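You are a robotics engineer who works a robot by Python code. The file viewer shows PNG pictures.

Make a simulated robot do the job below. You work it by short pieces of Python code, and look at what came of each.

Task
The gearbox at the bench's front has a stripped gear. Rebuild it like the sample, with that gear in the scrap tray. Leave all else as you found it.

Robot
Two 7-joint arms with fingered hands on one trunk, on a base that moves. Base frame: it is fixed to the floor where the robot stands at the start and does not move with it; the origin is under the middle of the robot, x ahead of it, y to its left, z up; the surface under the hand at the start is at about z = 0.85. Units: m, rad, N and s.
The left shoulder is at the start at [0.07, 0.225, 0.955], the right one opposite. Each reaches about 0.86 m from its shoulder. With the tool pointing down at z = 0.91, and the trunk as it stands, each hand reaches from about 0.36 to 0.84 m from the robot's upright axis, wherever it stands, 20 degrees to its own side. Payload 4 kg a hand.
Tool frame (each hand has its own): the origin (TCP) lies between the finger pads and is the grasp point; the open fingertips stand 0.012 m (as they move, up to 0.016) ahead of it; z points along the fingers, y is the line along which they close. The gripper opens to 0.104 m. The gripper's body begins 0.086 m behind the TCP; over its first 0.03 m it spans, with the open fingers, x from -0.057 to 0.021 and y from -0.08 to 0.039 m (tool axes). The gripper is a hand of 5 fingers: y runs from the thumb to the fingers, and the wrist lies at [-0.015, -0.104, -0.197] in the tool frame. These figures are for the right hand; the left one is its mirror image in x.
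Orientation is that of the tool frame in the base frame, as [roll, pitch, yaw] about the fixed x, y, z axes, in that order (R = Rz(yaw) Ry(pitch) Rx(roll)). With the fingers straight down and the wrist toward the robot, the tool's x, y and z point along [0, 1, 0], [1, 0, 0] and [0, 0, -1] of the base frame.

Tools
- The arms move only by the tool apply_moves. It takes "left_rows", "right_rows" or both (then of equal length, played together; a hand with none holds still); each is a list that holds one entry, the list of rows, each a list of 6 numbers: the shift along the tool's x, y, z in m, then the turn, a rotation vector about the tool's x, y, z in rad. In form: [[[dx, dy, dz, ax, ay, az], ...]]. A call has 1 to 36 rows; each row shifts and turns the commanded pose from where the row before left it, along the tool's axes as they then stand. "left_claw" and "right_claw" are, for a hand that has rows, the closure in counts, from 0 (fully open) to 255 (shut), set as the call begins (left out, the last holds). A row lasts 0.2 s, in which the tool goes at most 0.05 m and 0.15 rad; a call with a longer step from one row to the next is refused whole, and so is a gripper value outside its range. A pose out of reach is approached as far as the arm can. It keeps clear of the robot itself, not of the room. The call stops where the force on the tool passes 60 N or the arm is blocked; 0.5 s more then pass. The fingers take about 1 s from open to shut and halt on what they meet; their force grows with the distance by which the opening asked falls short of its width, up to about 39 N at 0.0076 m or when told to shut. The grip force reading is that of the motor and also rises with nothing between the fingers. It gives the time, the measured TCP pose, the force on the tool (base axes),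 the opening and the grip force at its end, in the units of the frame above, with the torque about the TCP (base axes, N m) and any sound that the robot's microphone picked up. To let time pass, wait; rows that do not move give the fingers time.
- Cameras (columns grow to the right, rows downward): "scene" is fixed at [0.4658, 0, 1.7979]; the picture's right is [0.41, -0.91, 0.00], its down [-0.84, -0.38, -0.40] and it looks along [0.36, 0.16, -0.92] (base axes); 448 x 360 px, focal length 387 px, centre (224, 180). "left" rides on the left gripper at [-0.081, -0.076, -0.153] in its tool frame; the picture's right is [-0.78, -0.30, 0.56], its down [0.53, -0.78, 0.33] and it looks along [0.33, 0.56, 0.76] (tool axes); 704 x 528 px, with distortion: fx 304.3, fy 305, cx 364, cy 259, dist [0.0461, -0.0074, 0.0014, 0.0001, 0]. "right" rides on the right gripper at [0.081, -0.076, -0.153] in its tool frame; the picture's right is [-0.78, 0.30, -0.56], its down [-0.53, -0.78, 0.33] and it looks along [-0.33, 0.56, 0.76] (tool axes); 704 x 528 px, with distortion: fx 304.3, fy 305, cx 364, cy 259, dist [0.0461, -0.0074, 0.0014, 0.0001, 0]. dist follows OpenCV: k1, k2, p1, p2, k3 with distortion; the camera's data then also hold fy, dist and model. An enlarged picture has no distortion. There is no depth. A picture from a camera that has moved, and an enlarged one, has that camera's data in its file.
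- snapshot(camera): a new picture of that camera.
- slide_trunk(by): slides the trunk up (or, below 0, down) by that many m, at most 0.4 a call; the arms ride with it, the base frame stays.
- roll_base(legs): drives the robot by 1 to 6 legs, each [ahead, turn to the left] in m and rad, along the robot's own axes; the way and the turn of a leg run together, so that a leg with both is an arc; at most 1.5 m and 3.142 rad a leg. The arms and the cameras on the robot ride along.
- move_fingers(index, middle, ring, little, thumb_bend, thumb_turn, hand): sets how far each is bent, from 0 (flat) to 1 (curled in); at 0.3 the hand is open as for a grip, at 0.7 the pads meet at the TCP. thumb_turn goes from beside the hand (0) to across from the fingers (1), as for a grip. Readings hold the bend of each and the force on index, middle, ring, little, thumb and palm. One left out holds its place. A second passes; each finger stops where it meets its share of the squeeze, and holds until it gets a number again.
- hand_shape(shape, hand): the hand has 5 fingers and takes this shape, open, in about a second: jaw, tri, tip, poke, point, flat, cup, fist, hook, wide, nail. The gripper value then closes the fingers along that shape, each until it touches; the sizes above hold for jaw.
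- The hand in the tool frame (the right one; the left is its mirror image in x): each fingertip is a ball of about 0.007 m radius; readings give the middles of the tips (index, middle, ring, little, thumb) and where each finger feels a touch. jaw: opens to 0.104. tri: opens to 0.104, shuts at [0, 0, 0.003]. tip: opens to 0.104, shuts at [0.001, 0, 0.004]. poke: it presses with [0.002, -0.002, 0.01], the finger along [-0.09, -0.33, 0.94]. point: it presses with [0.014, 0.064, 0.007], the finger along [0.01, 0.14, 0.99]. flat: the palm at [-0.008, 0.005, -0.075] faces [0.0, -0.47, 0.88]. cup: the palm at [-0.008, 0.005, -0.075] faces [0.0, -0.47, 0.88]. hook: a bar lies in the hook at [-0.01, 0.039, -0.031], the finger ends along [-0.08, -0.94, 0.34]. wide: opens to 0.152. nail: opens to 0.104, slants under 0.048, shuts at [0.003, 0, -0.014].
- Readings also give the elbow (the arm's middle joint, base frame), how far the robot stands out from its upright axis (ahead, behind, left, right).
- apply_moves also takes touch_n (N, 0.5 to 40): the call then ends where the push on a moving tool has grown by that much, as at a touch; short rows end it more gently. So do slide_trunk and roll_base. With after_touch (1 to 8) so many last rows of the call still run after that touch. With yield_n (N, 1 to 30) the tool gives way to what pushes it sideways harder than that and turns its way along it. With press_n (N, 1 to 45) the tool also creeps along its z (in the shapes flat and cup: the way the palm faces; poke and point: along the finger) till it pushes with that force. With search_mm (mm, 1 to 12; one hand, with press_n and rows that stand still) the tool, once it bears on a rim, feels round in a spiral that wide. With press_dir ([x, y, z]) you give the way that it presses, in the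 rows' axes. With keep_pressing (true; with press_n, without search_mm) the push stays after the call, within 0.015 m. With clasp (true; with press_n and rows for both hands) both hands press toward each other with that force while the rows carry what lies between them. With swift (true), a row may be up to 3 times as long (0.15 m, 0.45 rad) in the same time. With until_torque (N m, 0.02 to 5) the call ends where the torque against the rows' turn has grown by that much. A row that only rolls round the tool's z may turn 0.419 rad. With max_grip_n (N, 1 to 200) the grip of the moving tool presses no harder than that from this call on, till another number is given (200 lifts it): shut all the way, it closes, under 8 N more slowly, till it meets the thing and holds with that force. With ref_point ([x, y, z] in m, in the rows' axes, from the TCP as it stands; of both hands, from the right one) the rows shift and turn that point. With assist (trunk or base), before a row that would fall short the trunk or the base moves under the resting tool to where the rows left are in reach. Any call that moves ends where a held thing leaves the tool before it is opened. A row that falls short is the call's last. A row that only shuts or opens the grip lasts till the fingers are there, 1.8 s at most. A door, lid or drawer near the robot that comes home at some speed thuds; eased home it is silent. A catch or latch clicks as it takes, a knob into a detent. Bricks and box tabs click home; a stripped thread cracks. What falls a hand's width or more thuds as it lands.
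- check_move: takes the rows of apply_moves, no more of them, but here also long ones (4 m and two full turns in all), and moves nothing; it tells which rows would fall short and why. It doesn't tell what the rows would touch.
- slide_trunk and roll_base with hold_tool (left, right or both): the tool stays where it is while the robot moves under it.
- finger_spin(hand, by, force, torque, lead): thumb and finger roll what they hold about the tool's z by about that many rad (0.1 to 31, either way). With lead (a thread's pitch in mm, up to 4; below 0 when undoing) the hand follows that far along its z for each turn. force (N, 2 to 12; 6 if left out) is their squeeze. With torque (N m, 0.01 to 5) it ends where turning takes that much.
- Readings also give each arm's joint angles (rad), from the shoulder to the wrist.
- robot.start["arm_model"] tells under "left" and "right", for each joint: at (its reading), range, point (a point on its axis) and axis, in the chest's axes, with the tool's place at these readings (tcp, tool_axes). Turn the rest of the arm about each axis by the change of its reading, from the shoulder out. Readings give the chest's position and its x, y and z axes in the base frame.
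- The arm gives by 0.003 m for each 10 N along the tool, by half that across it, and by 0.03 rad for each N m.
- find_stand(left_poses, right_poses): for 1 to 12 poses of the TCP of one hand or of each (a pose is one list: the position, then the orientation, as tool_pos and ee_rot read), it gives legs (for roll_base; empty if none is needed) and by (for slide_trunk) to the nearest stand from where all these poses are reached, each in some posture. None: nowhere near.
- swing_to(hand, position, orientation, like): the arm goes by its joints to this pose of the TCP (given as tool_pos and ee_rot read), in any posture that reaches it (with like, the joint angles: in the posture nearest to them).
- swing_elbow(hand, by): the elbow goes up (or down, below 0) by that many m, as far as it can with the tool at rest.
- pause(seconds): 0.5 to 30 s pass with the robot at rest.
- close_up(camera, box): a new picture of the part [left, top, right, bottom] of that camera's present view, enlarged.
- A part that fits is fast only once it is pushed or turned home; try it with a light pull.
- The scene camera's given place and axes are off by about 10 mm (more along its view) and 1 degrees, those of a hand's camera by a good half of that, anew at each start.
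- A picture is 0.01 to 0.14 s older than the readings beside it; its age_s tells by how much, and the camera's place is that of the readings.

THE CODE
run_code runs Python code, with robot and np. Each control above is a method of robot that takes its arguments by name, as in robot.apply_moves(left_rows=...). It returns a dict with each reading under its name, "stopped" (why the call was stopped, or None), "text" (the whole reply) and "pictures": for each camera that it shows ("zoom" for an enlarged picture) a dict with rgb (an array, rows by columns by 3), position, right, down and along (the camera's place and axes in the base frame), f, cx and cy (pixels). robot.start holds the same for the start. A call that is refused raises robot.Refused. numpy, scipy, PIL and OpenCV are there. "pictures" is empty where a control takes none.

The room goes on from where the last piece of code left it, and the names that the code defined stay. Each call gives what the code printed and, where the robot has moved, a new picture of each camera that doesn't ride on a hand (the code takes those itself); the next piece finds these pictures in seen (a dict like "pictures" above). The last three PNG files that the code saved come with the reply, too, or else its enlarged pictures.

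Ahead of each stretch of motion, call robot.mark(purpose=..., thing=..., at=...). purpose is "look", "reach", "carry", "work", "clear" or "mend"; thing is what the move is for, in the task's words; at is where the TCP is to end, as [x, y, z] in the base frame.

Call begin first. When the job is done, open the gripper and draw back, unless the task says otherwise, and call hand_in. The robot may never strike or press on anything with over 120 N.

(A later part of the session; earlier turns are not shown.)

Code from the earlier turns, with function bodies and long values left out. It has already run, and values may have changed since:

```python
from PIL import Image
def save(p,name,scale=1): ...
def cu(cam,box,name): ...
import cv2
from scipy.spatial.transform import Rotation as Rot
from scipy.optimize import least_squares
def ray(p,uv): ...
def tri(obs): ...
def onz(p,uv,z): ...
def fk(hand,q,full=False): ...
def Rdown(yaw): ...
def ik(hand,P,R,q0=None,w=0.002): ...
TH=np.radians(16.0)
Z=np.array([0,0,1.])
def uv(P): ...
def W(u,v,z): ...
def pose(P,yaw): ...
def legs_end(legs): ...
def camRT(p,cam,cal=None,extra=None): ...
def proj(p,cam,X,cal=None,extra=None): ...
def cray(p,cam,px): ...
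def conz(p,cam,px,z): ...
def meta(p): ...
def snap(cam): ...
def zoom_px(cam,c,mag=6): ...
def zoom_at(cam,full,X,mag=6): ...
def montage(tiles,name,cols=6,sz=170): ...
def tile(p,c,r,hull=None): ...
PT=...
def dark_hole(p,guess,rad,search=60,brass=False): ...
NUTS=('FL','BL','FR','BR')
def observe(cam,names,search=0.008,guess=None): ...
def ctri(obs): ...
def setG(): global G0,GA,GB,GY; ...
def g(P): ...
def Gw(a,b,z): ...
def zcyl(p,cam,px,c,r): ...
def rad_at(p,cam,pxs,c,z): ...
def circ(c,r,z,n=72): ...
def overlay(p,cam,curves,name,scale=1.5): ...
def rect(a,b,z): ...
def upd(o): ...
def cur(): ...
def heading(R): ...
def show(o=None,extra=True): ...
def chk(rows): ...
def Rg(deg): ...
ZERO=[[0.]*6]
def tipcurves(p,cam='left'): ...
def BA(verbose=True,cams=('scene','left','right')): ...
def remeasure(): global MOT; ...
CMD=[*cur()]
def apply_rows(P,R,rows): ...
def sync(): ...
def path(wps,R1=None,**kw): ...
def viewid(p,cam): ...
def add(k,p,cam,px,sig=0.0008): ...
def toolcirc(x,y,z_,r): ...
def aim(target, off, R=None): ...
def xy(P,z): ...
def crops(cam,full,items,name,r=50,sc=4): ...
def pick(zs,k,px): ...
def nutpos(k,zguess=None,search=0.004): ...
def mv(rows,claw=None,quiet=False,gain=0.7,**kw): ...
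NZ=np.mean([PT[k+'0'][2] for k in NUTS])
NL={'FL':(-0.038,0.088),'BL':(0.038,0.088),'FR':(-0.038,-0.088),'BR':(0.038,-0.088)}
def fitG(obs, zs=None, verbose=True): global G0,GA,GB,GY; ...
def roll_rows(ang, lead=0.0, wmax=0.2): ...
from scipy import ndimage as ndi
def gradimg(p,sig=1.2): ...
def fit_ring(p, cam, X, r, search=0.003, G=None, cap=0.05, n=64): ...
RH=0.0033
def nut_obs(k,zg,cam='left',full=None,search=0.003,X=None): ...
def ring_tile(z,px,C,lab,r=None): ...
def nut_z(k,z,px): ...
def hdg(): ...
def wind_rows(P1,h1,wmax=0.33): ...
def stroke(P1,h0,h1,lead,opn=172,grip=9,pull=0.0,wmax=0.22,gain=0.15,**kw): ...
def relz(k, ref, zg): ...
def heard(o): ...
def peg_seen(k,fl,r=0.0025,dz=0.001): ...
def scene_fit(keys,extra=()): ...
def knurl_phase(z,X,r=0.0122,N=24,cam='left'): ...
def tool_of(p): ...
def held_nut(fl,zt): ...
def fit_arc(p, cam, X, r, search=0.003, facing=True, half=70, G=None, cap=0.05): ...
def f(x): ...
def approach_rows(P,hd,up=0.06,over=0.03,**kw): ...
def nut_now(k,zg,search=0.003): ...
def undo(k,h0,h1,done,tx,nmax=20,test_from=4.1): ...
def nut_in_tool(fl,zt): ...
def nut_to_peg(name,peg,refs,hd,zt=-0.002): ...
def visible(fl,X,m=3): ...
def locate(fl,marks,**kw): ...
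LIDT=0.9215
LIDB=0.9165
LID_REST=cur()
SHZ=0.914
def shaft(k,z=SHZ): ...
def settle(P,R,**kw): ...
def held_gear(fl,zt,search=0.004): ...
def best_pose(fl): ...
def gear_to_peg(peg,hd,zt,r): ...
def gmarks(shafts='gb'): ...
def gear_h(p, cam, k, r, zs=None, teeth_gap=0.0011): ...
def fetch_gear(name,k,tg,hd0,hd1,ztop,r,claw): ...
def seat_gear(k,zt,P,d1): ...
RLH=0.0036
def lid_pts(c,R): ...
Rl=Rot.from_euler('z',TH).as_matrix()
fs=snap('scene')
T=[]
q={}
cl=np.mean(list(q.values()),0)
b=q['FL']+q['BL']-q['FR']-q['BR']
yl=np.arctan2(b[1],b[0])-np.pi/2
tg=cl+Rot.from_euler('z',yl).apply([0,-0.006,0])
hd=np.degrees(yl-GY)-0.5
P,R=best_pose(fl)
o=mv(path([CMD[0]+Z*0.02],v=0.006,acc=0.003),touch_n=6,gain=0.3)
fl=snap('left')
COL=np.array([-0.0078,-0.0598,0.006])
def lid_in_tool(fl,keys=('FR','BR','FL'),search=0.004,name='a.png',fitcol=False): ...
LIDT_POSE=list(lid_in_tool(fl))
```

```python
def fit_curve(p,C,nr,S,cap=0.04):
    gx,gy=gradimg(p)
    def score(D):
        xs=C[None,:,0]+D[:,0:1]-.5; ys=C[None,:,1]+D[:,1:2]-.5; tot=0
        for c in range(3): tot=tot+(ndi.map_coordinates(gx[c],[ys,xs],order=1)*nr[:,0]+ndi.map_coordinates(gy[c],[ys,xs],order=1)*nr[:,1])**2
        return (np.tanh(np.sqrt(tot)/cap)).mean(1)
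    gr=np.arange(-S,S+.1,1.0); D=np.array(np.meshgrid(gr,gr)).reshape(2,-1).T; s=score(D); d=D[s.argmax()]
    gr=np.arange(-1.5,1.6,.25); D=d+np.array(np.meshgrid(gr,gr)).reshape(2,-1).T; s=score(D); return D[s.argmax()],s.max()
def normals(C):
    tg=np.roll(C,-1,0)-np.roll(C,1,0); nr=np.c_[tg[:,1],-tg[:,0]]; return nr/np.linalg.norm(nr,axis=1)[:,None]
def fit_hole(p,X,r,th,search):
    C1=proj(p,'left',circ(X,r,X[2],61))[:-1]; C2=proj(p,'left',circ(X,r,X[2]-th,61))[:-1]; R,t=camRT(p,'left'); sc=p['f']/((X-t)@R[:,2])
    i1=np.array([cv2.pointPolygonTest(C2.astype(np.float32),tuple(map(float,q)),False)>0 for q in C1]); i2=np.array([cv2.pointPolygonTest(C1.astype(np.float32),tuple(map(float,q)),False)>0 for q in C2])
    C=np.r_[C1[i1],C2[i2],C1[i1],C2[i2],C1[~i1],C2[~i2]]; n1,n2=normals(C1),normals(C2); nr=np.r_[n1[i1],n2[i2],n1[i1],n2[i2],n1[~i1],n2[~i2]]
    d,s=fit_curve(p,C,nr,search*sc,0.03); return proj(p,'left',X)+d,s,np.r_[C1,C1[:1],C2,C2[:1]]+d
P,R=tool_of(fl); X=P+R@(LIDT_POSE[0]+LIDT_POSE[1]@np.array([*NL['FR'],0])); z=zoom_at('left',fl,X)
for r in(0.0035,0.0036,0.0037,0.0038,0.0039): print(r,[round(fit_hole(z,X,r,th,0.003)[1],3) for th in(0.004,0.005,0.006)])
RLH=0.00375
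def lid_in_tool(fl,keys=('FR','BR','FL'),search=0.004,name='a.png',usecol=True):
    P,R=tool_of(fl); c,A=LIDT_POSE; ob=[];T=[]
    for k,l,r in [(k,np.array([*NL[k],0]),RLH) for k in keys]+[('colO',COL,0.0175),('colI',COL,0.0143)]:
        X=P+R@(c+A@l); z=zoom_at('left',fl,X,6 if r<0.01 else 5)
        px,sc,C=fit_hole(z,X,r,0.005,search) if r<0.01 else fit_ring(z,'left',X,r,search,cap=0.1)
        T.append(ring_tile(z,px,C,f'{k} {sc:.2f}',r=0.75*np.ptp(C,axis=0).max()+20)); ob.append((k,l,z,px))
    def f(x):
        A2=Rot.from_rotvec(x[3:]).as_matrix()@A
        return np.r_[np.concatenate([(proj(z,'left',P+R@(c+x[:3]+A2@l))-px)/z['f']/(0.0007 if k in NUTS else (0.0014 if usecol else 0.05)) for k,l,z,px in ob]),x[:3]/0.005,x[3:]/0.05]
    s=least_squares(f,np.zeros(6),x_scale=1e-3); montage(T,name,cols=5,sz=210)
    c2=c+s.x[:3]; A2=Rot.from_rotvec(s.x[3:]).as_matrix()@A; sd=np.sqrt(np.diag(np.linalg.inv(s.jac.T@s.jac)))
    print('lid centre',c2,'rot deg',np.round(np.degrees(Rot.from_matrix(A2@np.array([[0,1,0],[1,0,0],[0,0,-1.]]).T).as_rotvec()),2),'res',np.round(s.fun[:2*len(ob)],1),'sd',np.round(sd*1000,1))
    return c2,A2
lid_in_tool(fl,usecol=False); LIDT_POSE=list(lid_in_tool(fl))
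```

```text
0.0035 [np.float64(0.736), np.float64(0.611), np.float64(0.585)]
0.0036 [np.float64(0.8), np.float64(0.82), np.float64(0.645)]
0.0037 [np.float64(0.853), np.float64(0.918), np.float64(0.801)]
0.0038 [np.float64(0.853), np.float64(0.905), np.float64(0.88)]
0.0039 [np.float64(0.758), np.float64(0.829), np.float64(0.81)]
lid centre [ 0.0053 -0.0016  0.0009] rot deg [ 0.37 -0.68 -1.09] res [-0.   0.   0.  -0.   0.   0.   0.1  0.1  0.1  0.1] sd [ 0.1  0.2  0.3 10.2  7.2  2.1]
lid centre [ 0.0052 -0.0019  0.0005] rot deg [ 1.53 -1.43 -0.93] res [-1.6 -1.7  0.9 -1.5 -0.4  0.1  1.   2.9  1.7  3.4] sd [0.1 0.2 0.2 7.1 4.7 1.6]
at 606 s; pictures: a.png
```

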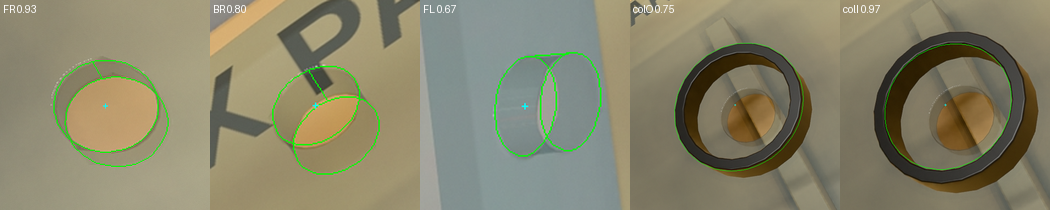

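```python
LIDT_POSE=list(lid_in_tool(fl,usecol=False))
def tool_for_lid(ztop):
    c,A=LIDT_POSE; Rl=np.c_[GA,GB,Z]; R=Rl@A.T; return Gw(0,0,ztop)-R@c,R
Pt,Rt=tool_for_lid(0.943)
rows=path([xy(CMD[0],0.97)+GA*0.0,xy(Pt,0.975)-GA*0.03,Pt],Rt,blend=0.035,v=0.035,rspan=(0.1,0.8)); chk(rows)
mv(rows,gain=0.5)
fl=snap('left'); LIDT_POSE=list(lid_in_tool(fl,usecol=False,search=0.0015))
P,R=locate(fl,[(k,xy(PT[k],LIDB),0.0075) for k in NUTS],show_='c.png')
def lid_err(P,R):
    c,A=LIDT_POSE; E={k:(P+R@(c+A@np.array([*NL[k],0]))) for k in NUTS}
    for k in NUTS: print(k,np.round((g(E[k])-[*NL[k],LIDT])*1000,1))
lid_err(P,R)
z=zoom_at('left',fl,Gw(0,-0.02,0.93),1.7); save(z,'b.png',1.5)
```

```text
lid centre [ 0.0054 -0.0016  0.001 ] rot deg [ 0.4  -0.67 -1.11] res [-0.1 -0.   0.1 -0.   0.   0.   0.1  0.1  0.1  0.1] sd [ 0.1  0.2  0.3 10.2  7.2  2.1]
12 rows; every row is in reach
left fingertips at the last pose, as now bent (base frame): [[0.902, 0.198, 0.939], [0.895, 0.214, 0.94], [0.889, 0.23, 0.944], [0.88, 0.242, 0.959], [0.796, 0.165, 0.941]]
t=608.4 stopped=None P=[0.8495 0.1837 0.9423] g=[ 0.001  -0.0081  0.9423] head_g=-1.2 tilt=[0.016 0.003] F=[-0.1, 0.2, -1.3] T=[0.0, -0.02, -0.01] gap=0.0925 grip=16.1 ff=[7.5, 4.7, 1.8, 0.1, 14.0, 0.0]
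   tips [[-0.0056, 0.0533, 0.0038], [0.0112, 0.0532, 0.0035], [0.0279, 0.0519, 0.0001], [0.0431, 0.0501, -0.0151], [0.0, -0.0571, 0.0017]] q [1.288, 0.798, -1.473, 1.456, 0.747, -1.255, 1.332] elbow [0.5253, 0.3747, 1.1809]
   > left_touch: [[-0.0067, 0.0489, 0.002], [0.0101, 0.0483, 0.0036], [0.027, 0.0478, 0.003], -, [-0.0002, -0.0521, 0.002]]
   > left joints allow a turn about the tool's z of: [1.92, -1.571]
   err mm [ 0.6 -2.6 -1.6] mrad [4. 4. 2.]
lid centre [ 0.0055 -0.0029 -0.0004] rot deg [ 1.23 -2.5  -0.8 ] res [ 0.1 -0.  -0.1  0.1 -0.  -0.1  0.   0.1  0.   0.1] sd [0.1 0.2 0.2 8.6 5.9 1.9]
  locate: pic [0.8496 0.1864 0.9419] read [0.8495 0.1837 0.9423] fit [0.8493 0.1848 0.9421] n 3 res [-0.2 -0.1  0.3 -0.2 -0.1  0.4]
FL [-0.8 -1.1 19.5]
BL [-0.8 -1.8 18.3]
FR [-2.3 -1.1 24. ]
BR [-2.3 -1.7 22.8]
at 608 s; pictures: scene, a.png, c.png, b.png
```

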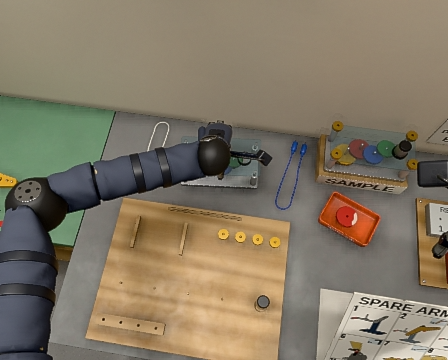

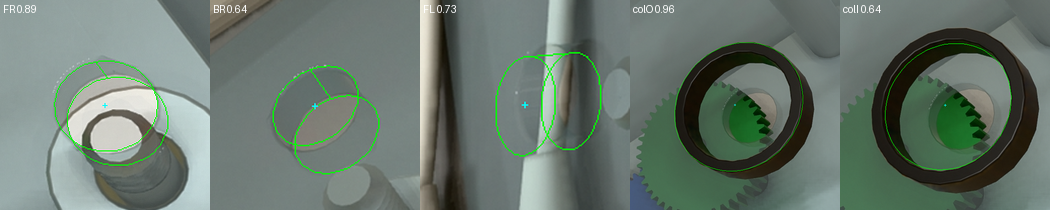

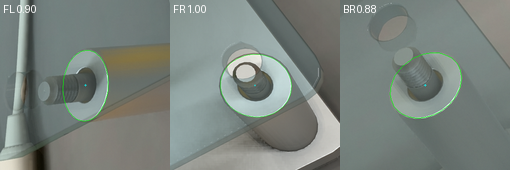

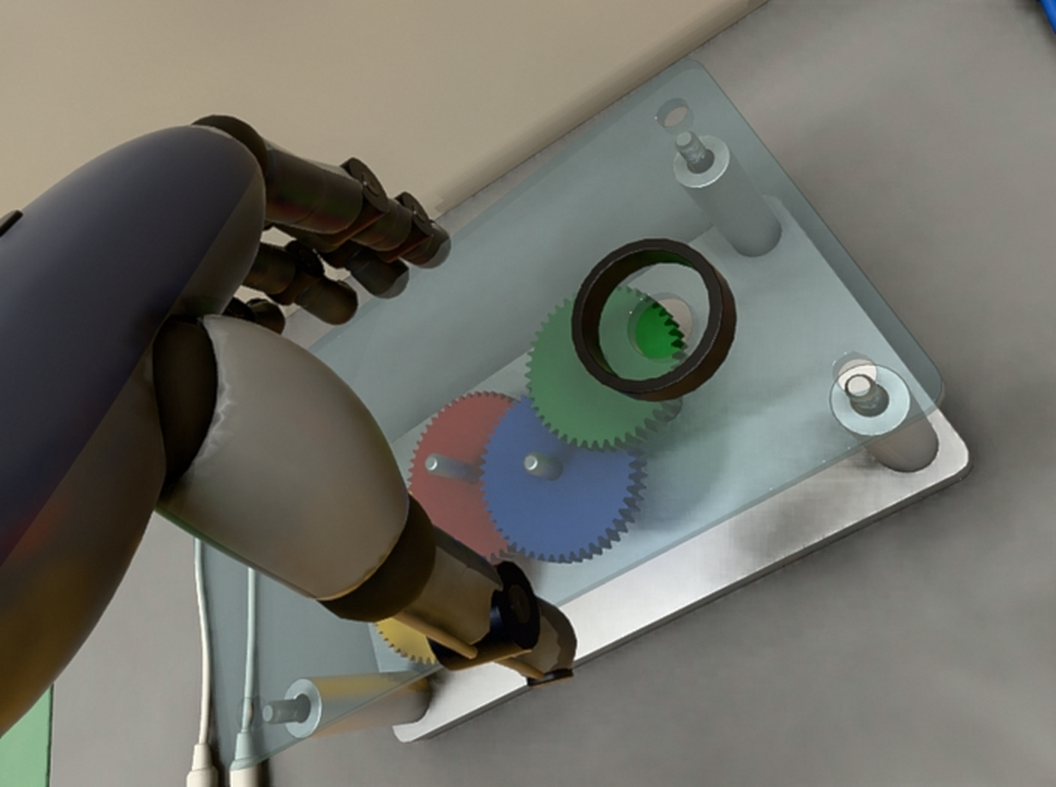

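```python
LP0=[np.array([0.0054,-0.0016,0.001]),Rot.from_rotvec(np.radians([0.4,-0.67,-1.11])).as_matrix()@np.array([[0,1,0],[1,0,0],[0,0,-1.]])]
Pp,Rp=tool_of(fl); tiles=[]; ZZ={}
for k in('FR','BR','FL'):
    X=Pp+Rp@(LP0[0]+LP0[1]@np.array([*NL[k],0])); z=zoom_at('left',fl,X); c=proj(z,'left',X); x0,y0=int(c[0]-70),int(c[1]-70); ZZ[k]=(z,x0,y0,X)
    a=z['rgb'][y0:y0+140,x0:x0+140].astype(np.float32); a=cv2.resize(a,None,fx=3,fy=3,interpolation=cv2.INTER_CUBIC); m=np.median(a); a=np.clip((a-m)*2.5+120,0,255).astype(np.uint8)
    for zz_ in(0,0.005):
        q=(proj(z,'left',circ(X,RLH,X[2]-zz_,24))-[x0,y0])*3
        for u in q: cv2.circle(a,(int(u[0]),int(u[1])),1,(0,255,0) if zz_==0 else (255,0,255),-1)
    tiles.append(a)
Image.fromarray(np.hstack(tiles)).save('a.png')
```

```text
at 608 s; pictures: a.png
```

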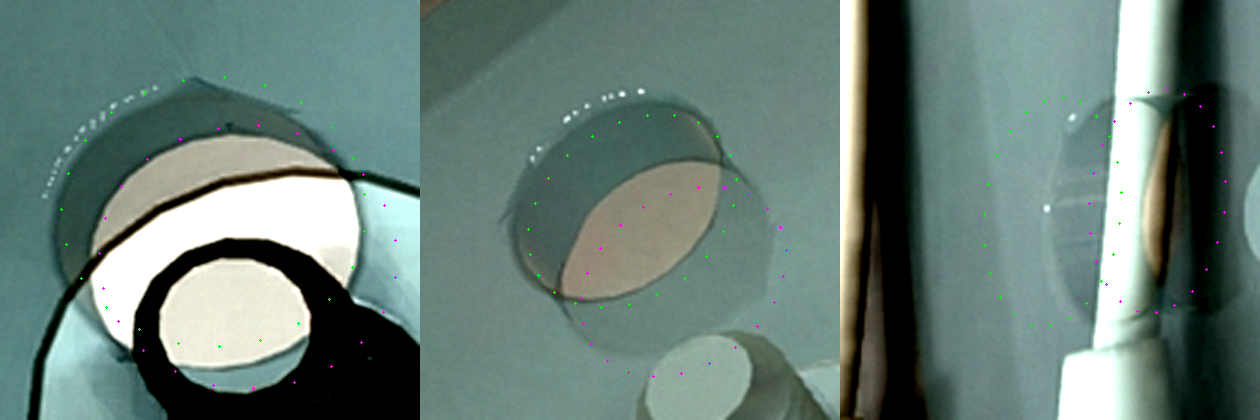

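```python
def lid_fit(fl,ob,c,A):
    P,R=tool_of(fl)
    def f(x):
        A2=Rot.from_rotvec(x[3:]).as_matrix()@A
        return np.r_[np.concatenate([(proj(z,'left',P+R@(c+x[:3]+A2@np.array([*NL[k],0])))-px)/z['f']/0.0007 for k,z,px in ob]),x[:3]/[0.002,0.001,0.001],x[3:]/0.03]
    s=least_squares(f,np.zeros(6),x_scale=1e-3); c2=c+s.x[:3]; A2=Rot.from_rotvec(s.x[3:]).as_matrix()@A
    print('lid centre',c2,'rot deg',np.round(np.degrees(Rot.from_matrix(A2@np.array([[0,1,0],[1,0,0],[0,0,-1.]]).T).as_rotvec()),2),'res',np.round(s.fun,1)); return [c2,A2]
ob=[]
for k,d in(('FR',(-8,17)),('BR',(-15,-13)),('FL',(60,-6))):
    z,x0,y0,X=ZZ[k]; px=proj(z,'left',X)+np.array(d)/3
    if k!='FL': px2,sc,C=fit_hole(z,conz(z,'left',px,X[2]),RLH,0.005,0.0006); print(k,px,px2); px=px2
    ob.append((k,z,px))
LIDT_POSE=lid_fit(fl,ob,*LP0); lid_err(P,R)
```

```text
FR [354.8846 268.0381] [354.7502 267.9037]
BR [348.3953 256.0189] [348.6762 253.0497]
lid centre [ 0.0055 -0.002   0.0013] rot deg [-0.02 -2.37 -0.79] res [ 0.1 -0.  -0.1  0.1 -0.1 -0.1  0.1 -0.4  0.3 -0.3 -1.   0.2]
FL [ 0.2 -1.1 17.2]
BL [ 0.2 -1.8 17.6]
FR [-1.5 -1.  21.3]
BR [-1.5 -1.7 21.7]
at 608 s; pictures: none, as the robot has not moved
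```

```python
def corrected(Pt,Rt,P,R):
    dR=Rt@R.T; return CMD[0]+(Pt-P),dR@CMD[1]
Pt,Rt=tool_for_lid(0.937); Pc,Rc=corrected(Pt,Rt,P,R)
mv(path([Pc],Rc,v=0.003,acc=0.002,w=0.01),gain=0.0)
fl=snap('left'); P,R=locate(fl,[(k,xy(PT[k],LIDB),0.0075) for k in NUTS])
def hole_tiles(fl,name):
    Pp,Rp=tool_of(fl); tiles=[]; ZZ={}
    for k in('FR','BR','FL'):
        X=Pp+Rp@(LIDT_POSE[0]+LIDT_POSE[1]@np.array([*NL[k],0])); z=zoom_at('left',fl,X); c=proj(z,'left',X); x0,y0=int(c[0]-70),int(c[1]-70); ZZ[k]=(z,x0,y0,X)
        a=z['rgb'][y0:y0+140,x0:x0+140].astype(np.float32); a=cv2.resize(a,None,fx=3,fy=3,interpolation=cv2.INTER_CUBIC); m=np.median(a); a=np.clip((a-m)*1.8+120,0,255).astype(np.uint8)
        for zz_ in(0,0.005):
            q=(proj(z,'left',circ(X,RLH,X[2]-zz_,24))-[x0,y0])*3
            for u in q: cv2.circle(a,(int(u[0]),int(u[1])),2,(0,255,0) if zz_==0 else (255,0,255),-1)
        tiles.append(a)
    Image.fromarray(np.hstack(tiles)).save(name); return ZZ
ZZ=hole_tiles(fl,'a.png'); lid_err(P,R)
```

```text
t=609.5 stopped=None P=[0.8491 0.1867 0.939 ] g=[ 0.0017 -0.0051  0.939 ] head_g=-0.7 tilt=[0.037 0.012] F=[0.3, 0.3, -1.0] T=[-0.02, 0.01, 0.0] gap=0.093 grip=16.1 ff=[7.1, 4.4, 2.1, 0.0, 13.2, 0.0]
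   tips [[-0.0056, 0.0533, 0.0038], [0.0112, 0.0532, 0.0035], [0.0279, 0.0519, 0.0001], [0.0431, 0.0501, -0.0151], [0.0, -0.0571, 0.0017]] q [1.288, 0.787, -1.478, 1.442, 0.742, -1.269, 1.328] elbow [0.5296, 0.3738, 1.1824]
   > left_touch: [[-0.0061, 0.0477, 0.0021], [0.0106, 0.0485, 0.004], [0.0269, 0.0477, 0.0038], -, [0.0, -0.0526, 0.0018]]
   > left joints allow a turn about the tool's z of: [1.92, -1.571]
   err mm [-0.3  0.1 -0. ] mrad [-3.  2.  0.]
  locate: pic [0.8489 0.1884 0.9392] read [0.8491 0.1867 0.939 ] fit [0.8489 0.1874 0.9383] n 3 res [ 0.3  0.2  0.1 -0.3 -0.3  0.2]
FL [-0.1  1.2 15.6]
BL [-0.1  1.2 15.9]
FR [-0.2  1.2 15.7]
BR [-0.2  1.2 16. ]
at 610 s; pictures: scene, a.png
```

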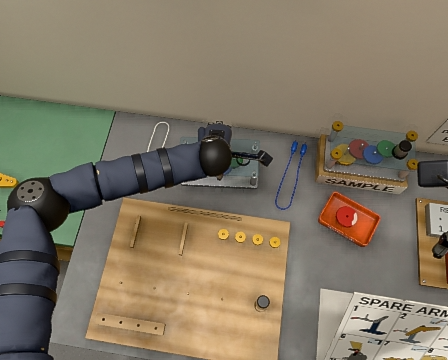

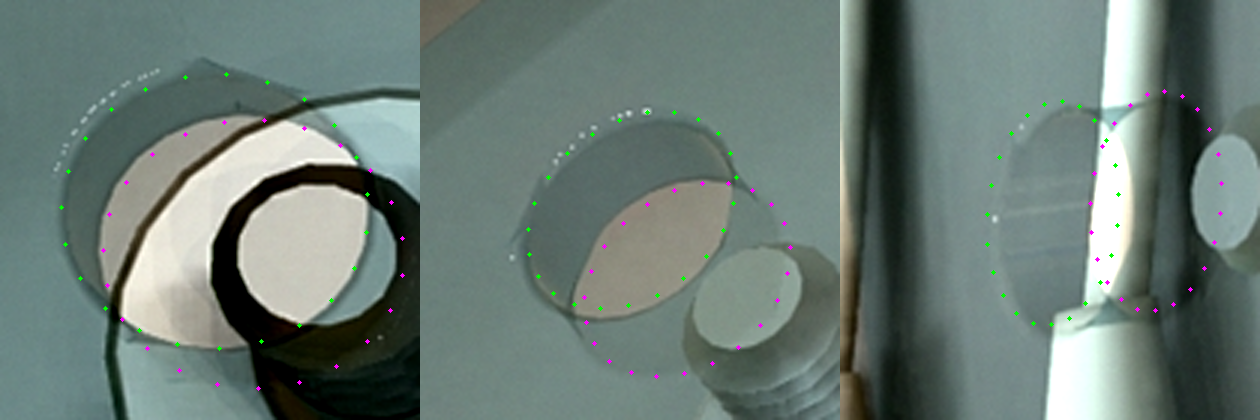

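```python
t0=CMD[0]-GB*0.0010+GA*0.0001
o=mv(path([t0-Z*0.002,t0-Z*0.019],v=0.003,acc=0.002,blend=0.001)+ZERO*2,touch_n=5,gain=0)
fl=snap('left'); P,R=locate(fl,[(k,xy(PT[k],LIDB),0.0075) for k in NUTS]); lid_err(P,R); ZZ=hole_tiles(fl,'a.png')
z=zoom_at('left',fl,Gw(0,-0.02,0.92),1.7); save(z,'b.png',1.5)
```

```text
t=611.9 stopped=stopped in row 9 (left hand): the force on the tool changed by as much as was asked; the commanded pose now lies on the row's line, as far along as the tool got P=[0.8506 0.1855 0.9239] g=[ 0.0027 -0.0068  0.9239] head_g=-0.9 tilt=[0.039 0.013] F=[-0.2, -0.7, 1.0] T=[0.05, 0.07, -0.02] gap=0.0963 grip=16.3 ff=[6.8, 4.2, 3.0, 0.1, 13.3, 0.0]
   tips [[-0.0063, 0.0521, 0.0033], [0.0112, 0.0516, 0.0055], [0.028, 0.0507, 0.0016], [0.0431, 0.0501, -0.0151], [0.0, -0.0582, 0.0014]] q [1.262, 0.771, -1.48, 1.414, 0.726, -1.246, 1.333] elbow [0.5305, 0.3674, 1.1758]
   > left_touch: [[-0.0056, 0.0466, 0.0024], [0.0113, 0.0466, 0.0046], [0.0283, 0.0472, 0.0041], -, [0.0, -0.0526, 0.0032]]
   > left joints allow a turn about the tool's z of: [1.92, -1.396]
   > stopped in row 9 (left hand): the force on the tool changed by as much as was asked; the commanded pose now lies on the row's line, as far along as the tool got
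   err mm [ 0.8 -0.2  3.9] mrad [-3.  4.  4.]
  locate: pic [0.8506 0.1866 0.9229] read [0.8506 0.1855 0.9239] fit [0.8502 0.186  0.9234] n 3 res [-0.4  0.4 -0.7 -0.6  1.6  0.4]
FL [ 0.6 -0.5  1. ]
BL [ 0.6 -0.5  1. ]
FR [ 0.6 -0.5  0.8]
BR [ 0.6 -0.5  0.8]
at 612 s; pictures: scene, a.png, b.png
```

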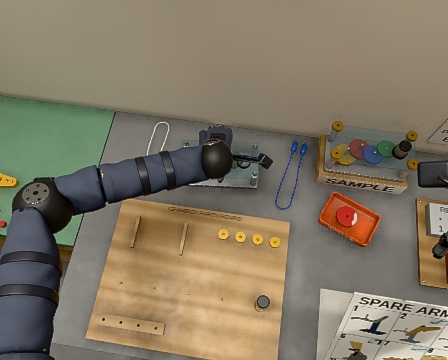

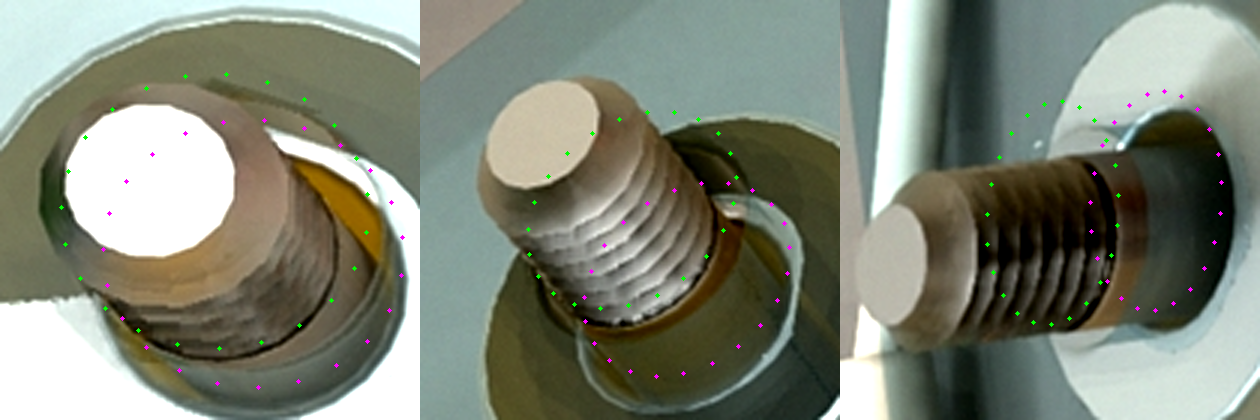

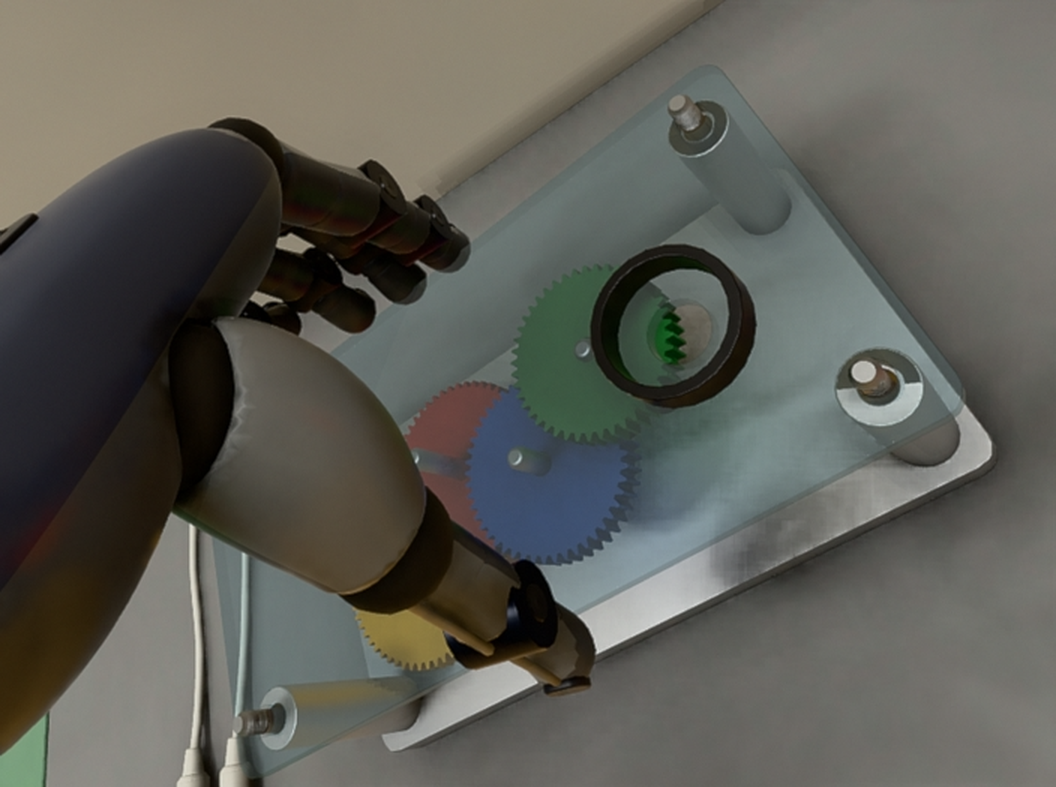

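```python
robot.mark(purpose='clear',thing='cover',at=(CMD[0]+Z*0.04).tolist())
mv(ZERO,claw=55,quiet=True,gain=0.2); sync()
NP=0.8705
robot.mark(purpose='reach',thing='front left nut',at=xy(PT['p2'],NP).tolist())
mv(approach_rows(xy(PT['p2'],0.905),-10,up=0.045,over=0.05),gain=0.5)
upd(robot.hand_shape(shape='tip',hand='left'))
fs=snap('scene'); zsL=zoom_at('scene',fs,Gw(0,0.05,0.92),6); zsR=zoom_at('scene',fs,Gw(0,-0.05,0.92),6)
cv=[circ(PT[k],.0075,LIDB) for k in NUTS]+[circ(PT[k],.002,0.929) for k in NUTS]+[rect(.05,.1,LIDT)]
overlay(zsL,'scene',cv,'a.png',2); overlay(zsR,'scene',cv,'c.png',2)
fl=snap('left'); z=zoom_at('left',fl,xy(PT['p2'],NP),5); overlay(z,'left',[circ(PT['p2'],RH,NP),circ(PT['p2'],0.0126,NP),circ(PT['p3'],RH,NP),circ(PT['p3'],0.0126,NP)],'b.png',1.5)
```

```text
t=615.8 stopped=None P=[0.6972 0.0674 0.9047] g=[-0.1833 -0.0604  0.9047] head_g=-10.2 tilt=[ 0.001 -0.001] F=[1.1, 0.1, -0.2] T=[0.0, 0.01, -0.02] gap=0.1176 grip=0.1 ff=[0.0, 0.0, 0.0, 0.1, 0.0, 0.1]
   tips [[-0.0057, 0.0661, -0.0012], [0.0107, 0.0667, 0.0001], [0.0288, 0.0666, -0.0041], [0.0429, 0.0637, -0.0249], [0.0, -0.0679, -0.0019]] q [1.157, 0.744, -1.548, 1.957, 0.541, -1.497, 1.672] elbow [0.5235, 0.3592, 1.1466]
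   > left joints allow a turn about the tool's z of: [4.189, -1.571]
   err mm [-0.2  0.1 -0.3] mrad [-2.  1.  4.]
at 620 s; pictures: scene, a.png, c.png, b.png
```

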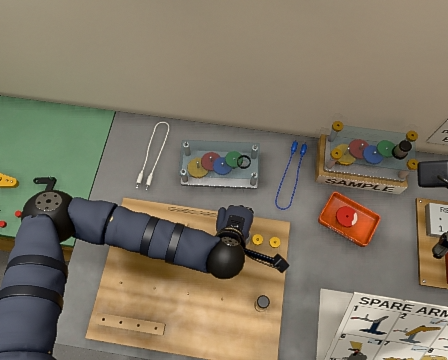

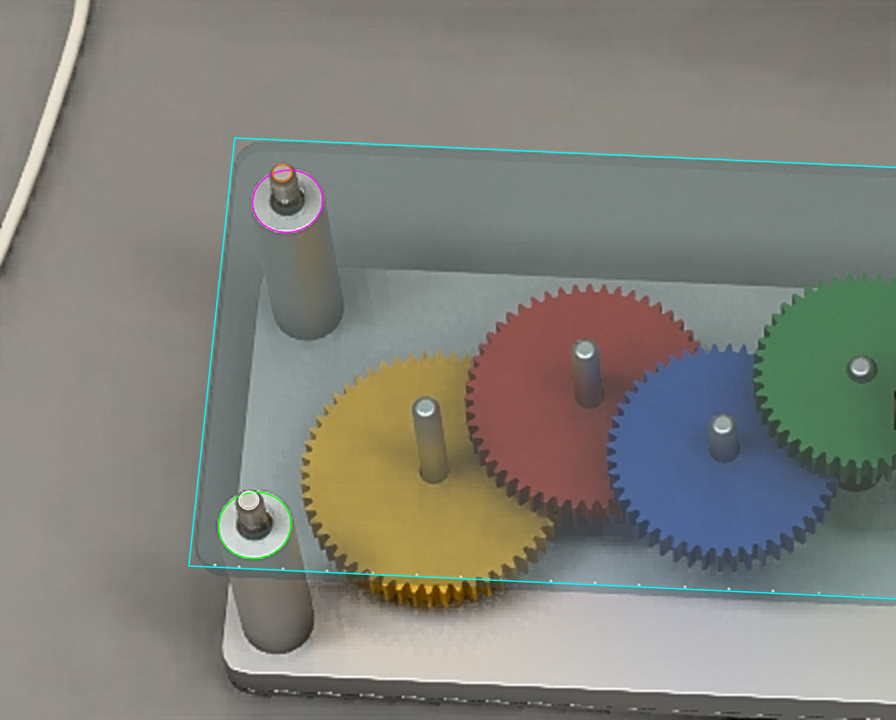

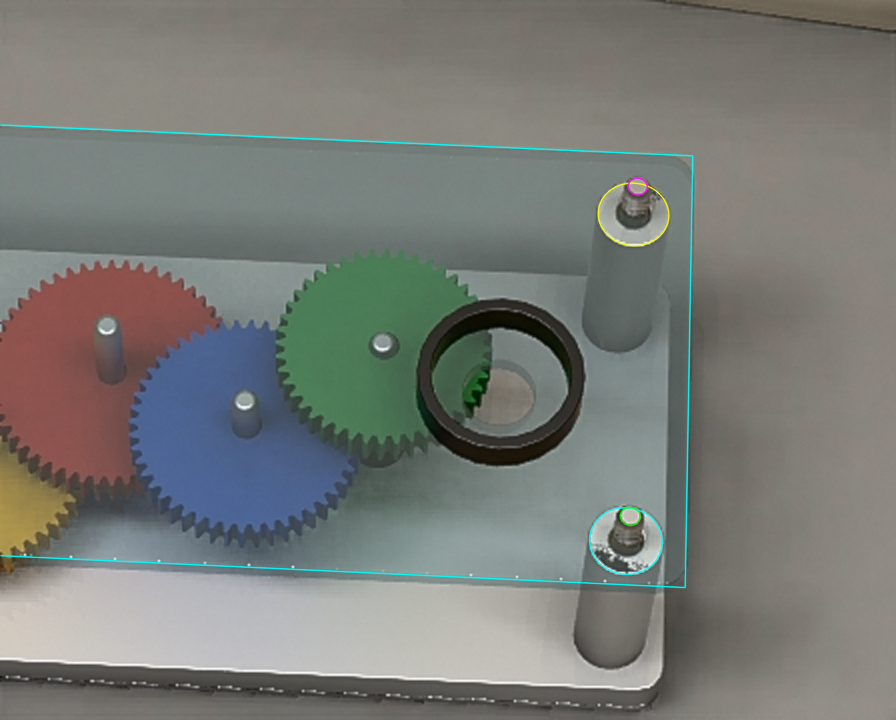

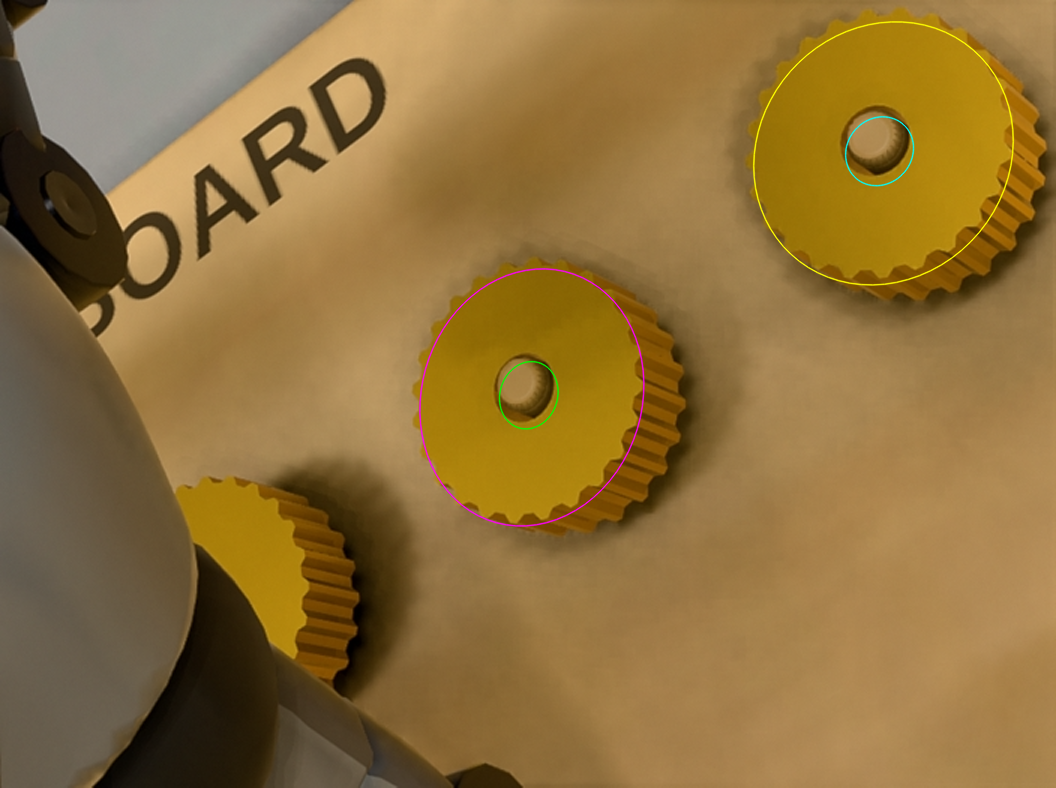

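```python
NP=0.8715; NUT_ON=set()
def gmarks2(excl=()):
    return [(k,xy(PT[k],NZ),RH) if k in NUT_ON else (k,xy(PT[k],LIDB),0.0075) for k in NUTS if k not in excl]+[('s'+k,shaft(k,SHZ),0.0016) for k in 'gbry']
def fetch_nut(name,peg,k,hd0,hd1):
    fl=snap('left'); z,px,sc,C=nut_obs(peg,NP,full=fl); X=conz(z,'left',px,NP); print('nut seen',X-xy(PT[peg],NP),sc)
    tg=PT[peg]+(0.4*(X-xy(PT[peg],NP)) if sc>0.8 else 0)
    mv(path([xy(tg,0.8712)],Rg(hd0),v=0.01,acc=0.005),claw=160,gain=0.5,quiet=True)
    o=mv(ZERO*3,claw=255,max_grip_n=9,gain=0); assert 0.012<o['left_finger_gap']<0.028
    fl=snap('left'); P,R=best_pose(fl); zt=P[2]-NP; print('zt',zt)
    robot.mark(purpose='carry',thing=name,at=xy(PT[k],0.938).tolist())
    o=mv(path([CMD[0]+Z*0.018],v=0.005,acc=0.003),touch_n=4,gain=0.3,quiet=True); assert not o['stopped']
    hov=xy(PT[k],0.953+zt); d=hov-CMD[0]; d[2]=0; d/=np.linalg.norm(d)
    rows=path([xy(CMD[0],0.965)+d*0.01,hov+Z*0.025-d*0.02,hov],Rg(hd1),blend=0.03,v=0.035,w=0.145,rspan=(0.03,0.92)); c=robot.check_move(left_rows=[rows])['text']; assert 'every row' in c,c
    mv(rows,gain=0.5)
    fl=snap('left'); xt,sc,z,Xn=nut_in_tool(fl,zt); print('in tool',xt,sc)
    P,R=locate(fl,gmarks2(),show_='c.png'); Pb,Rb_=best_pose(fl)
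    tip=xy(PT[k],0.929); d1=tip-(P+R@(xt+[0,0,0.012])); d2=tip-(Pb+Rb_@(xt+[0,0,0.012])); print('shift vis',d1,'shift kin',d2)
    overlay(z,'left',[circ(Xn,RH,Xn[2]),circ(Xn,.0126,Xn[2]),circ(Xn,.0126,Xn[2]-0.009),circ(PT[k],0.002,0.929),circ(PT[k],0.0075,LIDB)],'b.png',1.5)
    return xt,P,d1
xt,P,d1=fetch_nut('front left nut','p2','FL',-10,58)
```

```text
nut seen [ 0.0004 -0.0001  0.    ] 0.9992376611694539
t=626.4 stopped=None P=[0.6981 0.0694 0.8712] g=[-0.1818 -0.0588  0.8712] head_g=-10.2 tilt=[ 0.001 -0.001] F=[1.5, 1.4, 0.7] T=[0.02, -0.05, -0.03] gap=0.0206 grip=4.1 ff=[7.0, 0.1, 0.0, 0.0, 4.3, 0.1]
   tips [[-0.0005, 0.0178, 0.0031], [0.0086, -0.0022, -0.0529], [0.0248, -0.0066, -0.0611], [0.0359, -0.0072, -0.0674], [0.0003, -0.0199, 0.0036]] q [1.117, 0.728, -1.592, 1.902, 0.485, -1.436, 1.702] elbow [0.522, 0.3561, 1.1333]
   > left_mean force: [0.38, 0.06, 0.46]
   > left_touch: [[-0.0004, 0.0132, 0.0058], -, -, -, [-0.0004, -0.0137, 0.0022]]
   > left joints allow a turn about the tool's z of: [1.222, -1.571]
   err mm [0.3 1.1 0. ] mrad [-1.  0.  1.]
zt -0.0003551965225757625
t=630.6 stopped=None P=[0.777  0.2581 0.9512] g=[-0.0391  0.0878  0.9512] head_g=58.0 tilt=[0.002 0.006] F=[0.2, 0.3, 0.2] T=[0.02, -0.01, 0.0] gap=0.0204 grip=3.7 ff=[4.5, 0.1, 0.0, 0.0, 4.5, 0.0]
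   tips [[0.0003, 0.0164, 0.0048], [0.0078, -0.0029, -0.0555], [0.0246, -0.0051, -0.0622], [0.0361, -0.0063, -0.0685], [0.0003, -0.0199, 0.0036]] q [1.243, 0.801, -1.377, 1.478, 0.824, -1.897, 2.155] elbow [0.5207, 0.3767, 1.1747]
   > left_touch: [[-0.0009, 0.0106, 0.0042], -, -, -, [-0.0013, -0.0144, 0.0036]]
   > left joints allow a turn about the tool's z of: [4.538, -1.222]
   err mm [-1.  -0.6 -1.4] mrad [-1.  6. -0.]
in tool [-0.0018 -0.0013 -0.0013] 0.8734630181242672
  locate: pic [0.7756 0.2584 0.951 ] read [0.777  0.2581 0.9512] fit [0.7759 0.2594 0.9503] n 6 res [-0.4  0.7 -0.8 -0.6  0.2 -0.7  0.2 -1.1 -1.3  2.1  3.2  0.4]
shift vis [ 0.0006  0.0009 -0.0106] shift kin [ 0.0002  0.0021 -0.0114]
at 631 s; pictures: scene, c.png, b.png
```

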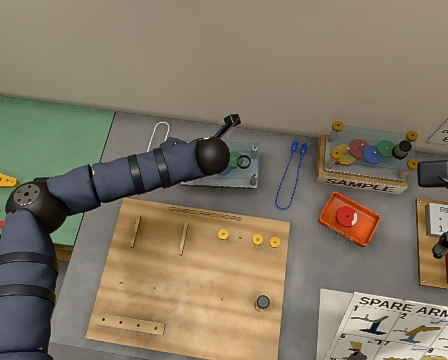

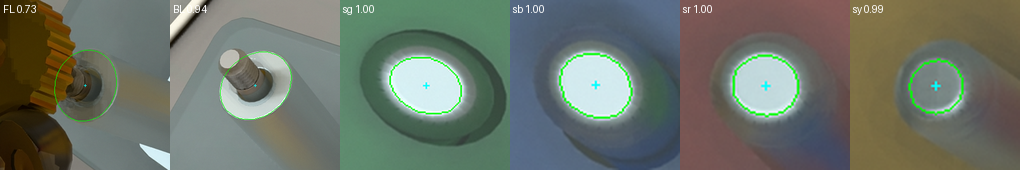

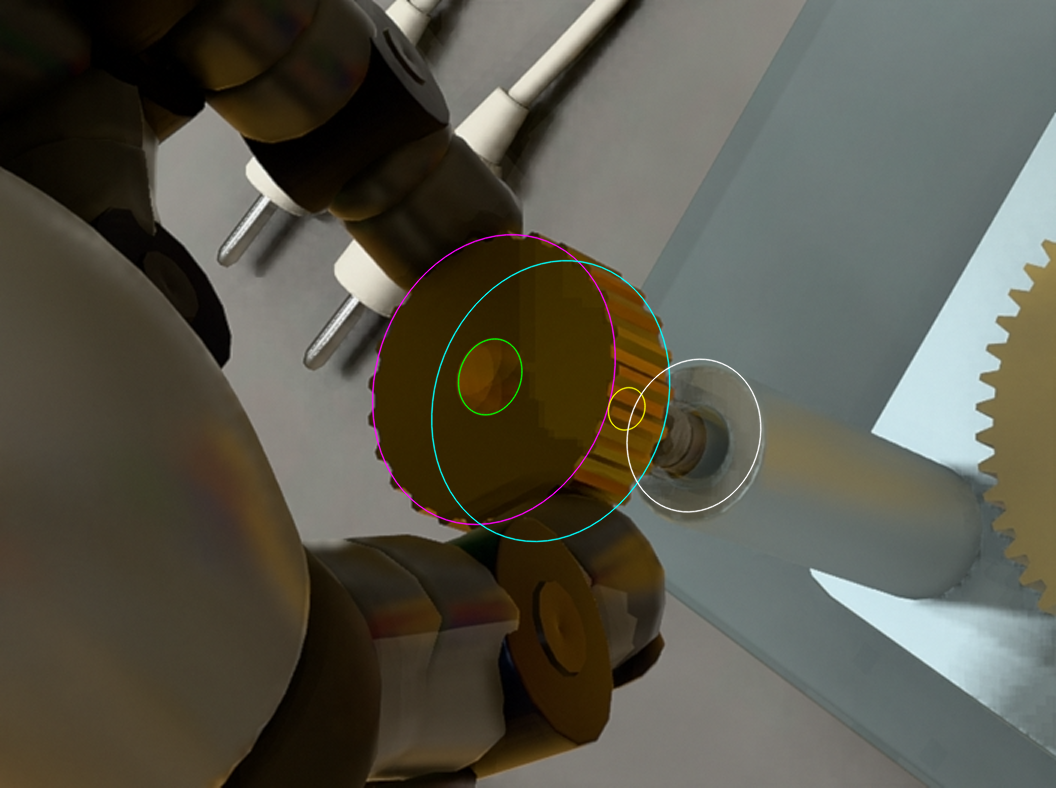

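```python
def nut_state(k,zg):
    # nut's top from one picture, with the hand's true pose fitted to fixed landmarks
    fl=snap('left'); P,R=locate(fl,gmarks2([k])); Pp,Rp=tool_of(fl)
    z,px,sc,C=nut_obs(k,zg,full=fl,X=xy(PT[k],zg)+(Pp-P)); o,d=cray(z,'left',px); o=P+R@Rp.T@(o-Pp); d=R@Rp.T@d
    tt=((PT[k]-o)[:2]@d[:2])/(d[:2]@d[:2]); Q=o+tt*d
    print('  nut top z %.4f'%Q[2],'side miss mm',np.round((Q-PT[k])[:2]*1000,1),'score %.2f'%sc,'tcp',P); return Q,P,z
def lower_nut(k,xt,P,d1):
    t0=CMD[0]+d1*[1,1,0]; dz=CMD[0][2]-P[2]
    o=mv(path([xy(t0,t0[2]-0.005),xy(t0,0.9355+xt[2]+dz)],v=0.003,acc=0.002,blend=0.002)+ZERO*2,touch_n=2,gain=0.3)
    Q,P,z=nut_state(k,0.939); save(z,'b.png'); return Q,P
Q,P=lower_nut('FL',xt,P,d1)
```

```text
t=632.6 stopped=stopped in row 8 (left hand): the force on the tool changed by as much as was asked; the commanded pose now lies on the row's line, as far along as the tool got P=[0.7785 0.2589 0.9373] g=[-0.0374  0.0879  0.9373] head_g=58.0 tilt=[0.002 0.006] F=[-0.8, 0.3, 0.9] T=[0.03, -0.01, 0.01] gap=0.021 grip=5.1 ff=[5.3, 0.0, 0.1, 0.1, 5.2, 0.0]
   tips [[0.0003, 0.0164, 0.0048], [0.0081, -0.0012, -0.056], [0.0248, -0.0045, -0.0635], [0.0356, -0.0062, -0.0693], [0.0003, -0.0199, 0.0036]] q [1.218, 0.792, -1.381, 1.457, 0.81, -1.869, 2.159] elbow [0.5236, 0.374, 1.1672]
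   > left_touch: [[-0.0001, 0.012, 0.0047], -, -, -, [-0.0004, -0.0138, 0.0023]]
   > left joints allow a turn about the tool's z of: [4.014, -1.222]
   > stopped in row 8 (left hand): the force on the tool changed by as much as was asked; the commanded pose now lies on the row's line, as far along as the tool got
   err mm [ 0.5 -0.4  1.5] mrad [-0.  3.  1.]
  locate: pic [0.7776 0.2609 0.9373] read [0.7785 0.2589 0.9373] fit [0.7768 0.26   0.9361] n 5 res [-0.7 -0.7  0.7 -0.7 -0.2 -1.5 -2.1  1.7  2.6  2.7]
  nut top z 0.9380 side miss mm [-0.2 -0.2] score 0.86 tcp [0.7768 0.26   0.9361]
at 633 s; pictures: scene, b.png
```

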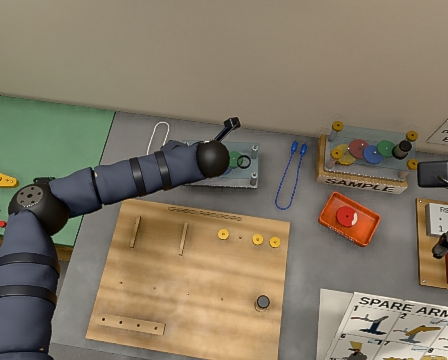

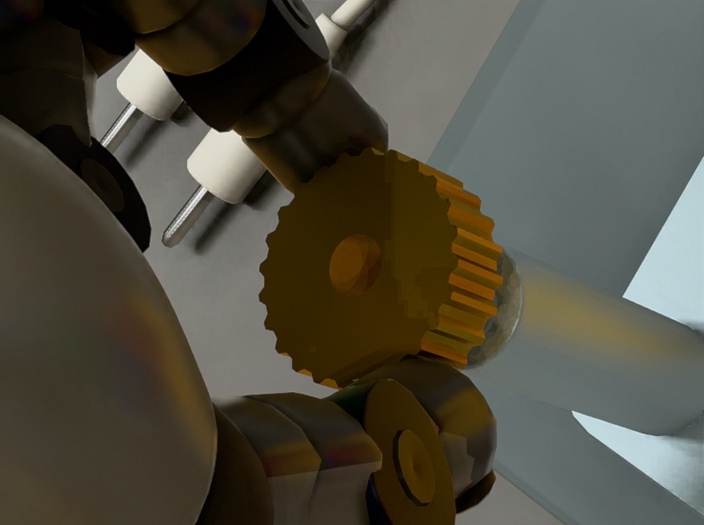

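```python
def about(rows,p):
    p=np.array([p[0],p[1],0.]); out=[]
    for r_ in rows:
        d=p-Rot.from_rotvec(r_[3:]).apply(p); out.append([r_[0]+d[0],r_[1]+d[1],r_[2]]+list(r_[3:]))
    return out
def first_stroke(k,h0,h1,xt):
    rr=about(roll_rows(np.radians(h0-h1),0.001,0.2),xt); rr[0][2]+=0.0004; rr[1][2]+=0.0004
    o=mv(rr,gain=0,until_torque=0.12); return o
def screw(k,h0,h1,done,tx,nmax,tq=0.12,z0=0.9381):
    for i in range(nmax):
        zn=max(z0-0.001*done/360,NZ)
        mv(ZERO+wind_rows(xy(tx,max(zn-0.0008,NZ+0.0004)),h1),claw=172,quiet=True,gain=0.35); P0=cur()[0]
        o=mv(ZERO+roll_rows(np.radians(h0-h1),0.001 if zn>NZ+0.001 else 0,0.22),claw=255,quiet=True,gain=0,max_grip_n=9,until_torque=tq)
        hn=np.degrees(heading(cur()[1])-GY); done+=h1-hn; F=np.array(o['left_wrist_force'])
        print(k,i,o['clock'],o['stopped'],'turns',round(done/360,2),'start',P0,'end',cur()[0],'F',F,'T',o['left_ft_torque'],'ff',o['left_finger forces'][0],heard(o))
        Q,P,z=nut_state(k,max(z0-0.001*done/360,NZ))
        if o['stopped'] or np.linalg.norm(F[:2])>6 or heard(o): break
    return o,done,Q,z
robot.mark(purpose='work',thing='front left nut',at=xy(PT['FL'],0.934).tolist())
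o=first_stroke('FL',-117,58,xt); Q,P,z=nut_state('FL',0.9376)
o,done,Q,z=screw('FL',-117,58,175,xy(PT['FL'],NZ),2); save(z,'b.png')
```

```text
t=636.4 stopped=None P=[0.7815 0.2551 0.9371] g=[-0.036   0.0833  0.9371] head_g=-117.2 tilt=[-0.002  0.01 ] F=[-2.1, 1.9, -0.1] T=[-0.01, 0.0, 0.01] gap=0.0203 grip=9.1 ff=[8.1, 0.0, 0.0, 0.0, 9.4, 0.0]
   tips [[0.0006, 0.0154, 0.004], [0.008, -0.0017, -0.0597], [0.0255, -0.0044, -0.0649], [0.0374, -0.0049, -0.0706], [-0.0015, -0.0203, 0.0031]] q [1.237, 0.902, -1.333, 0.949, 2.077, -1.4, -1.562] elbow [0.5035, 0.4049, 1.1803]
   > left_touch: [[-0.0007, 0.0107, 0.0044], -, -, -, [-0.0021, -0.0148, 0.0032]]
   > left joints allow a turn about the tool's z of: [0.873, -4.363]
   err mm [-0.2 -0.7  1.1] mrad [-4. -4.  3.]
  locate: pic [0.783  0.2566 0.937 ] read [0.7815 0.2551 0.9371] fit [0.7807 0.256  0.9359] n 1 res [ 0.2 -0. ]
  nut top z 0.9381 side miss mm [-0.2 -0.1] score 0.92 tcp [0.7807 0.256  0.9359]
FL 0 644.3 None turns 0.97 start [0.7753 0.2589 0.9378] end [0.779  0.2589 0.9355] F [ 2.8 -1.6  0.3] T [-0.03, -0.02, 0.02] ff 8.9 []
  locate: pic [0.7783 0.2591 0.9371] read [0.779  0.2589 0.9355] fit [0.7782 0.2587 0.9361] n 1 res [ 0.1 -0.1]
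  nut top z 0.9373 side miss mm [-0. -0.] score 0.88 tcp [0.7782 0.2587 0.9361]
FL 1 652.7 None turns 1.46 start [0.7781 0.2612 0.9372] end [0.7794 0.2588 0.9363] F [ 1.5 -2.6  0. ] T [-0.03, 0.02, 0.07] ff 10.3 []
  locate: pic [0.7802 0.2577 0.9362] read [0.7794 0.2588 0.9363] fit [0.7788 0.2579 0.9357] n 1 res [ 0.1 -0.1]
  nut top z 0.9371 side miss mm [0.1 0.1] score 0.91 tcp [0.7788 0.2579 0.9357]
at 653 s; pictures: scene, b.png
```

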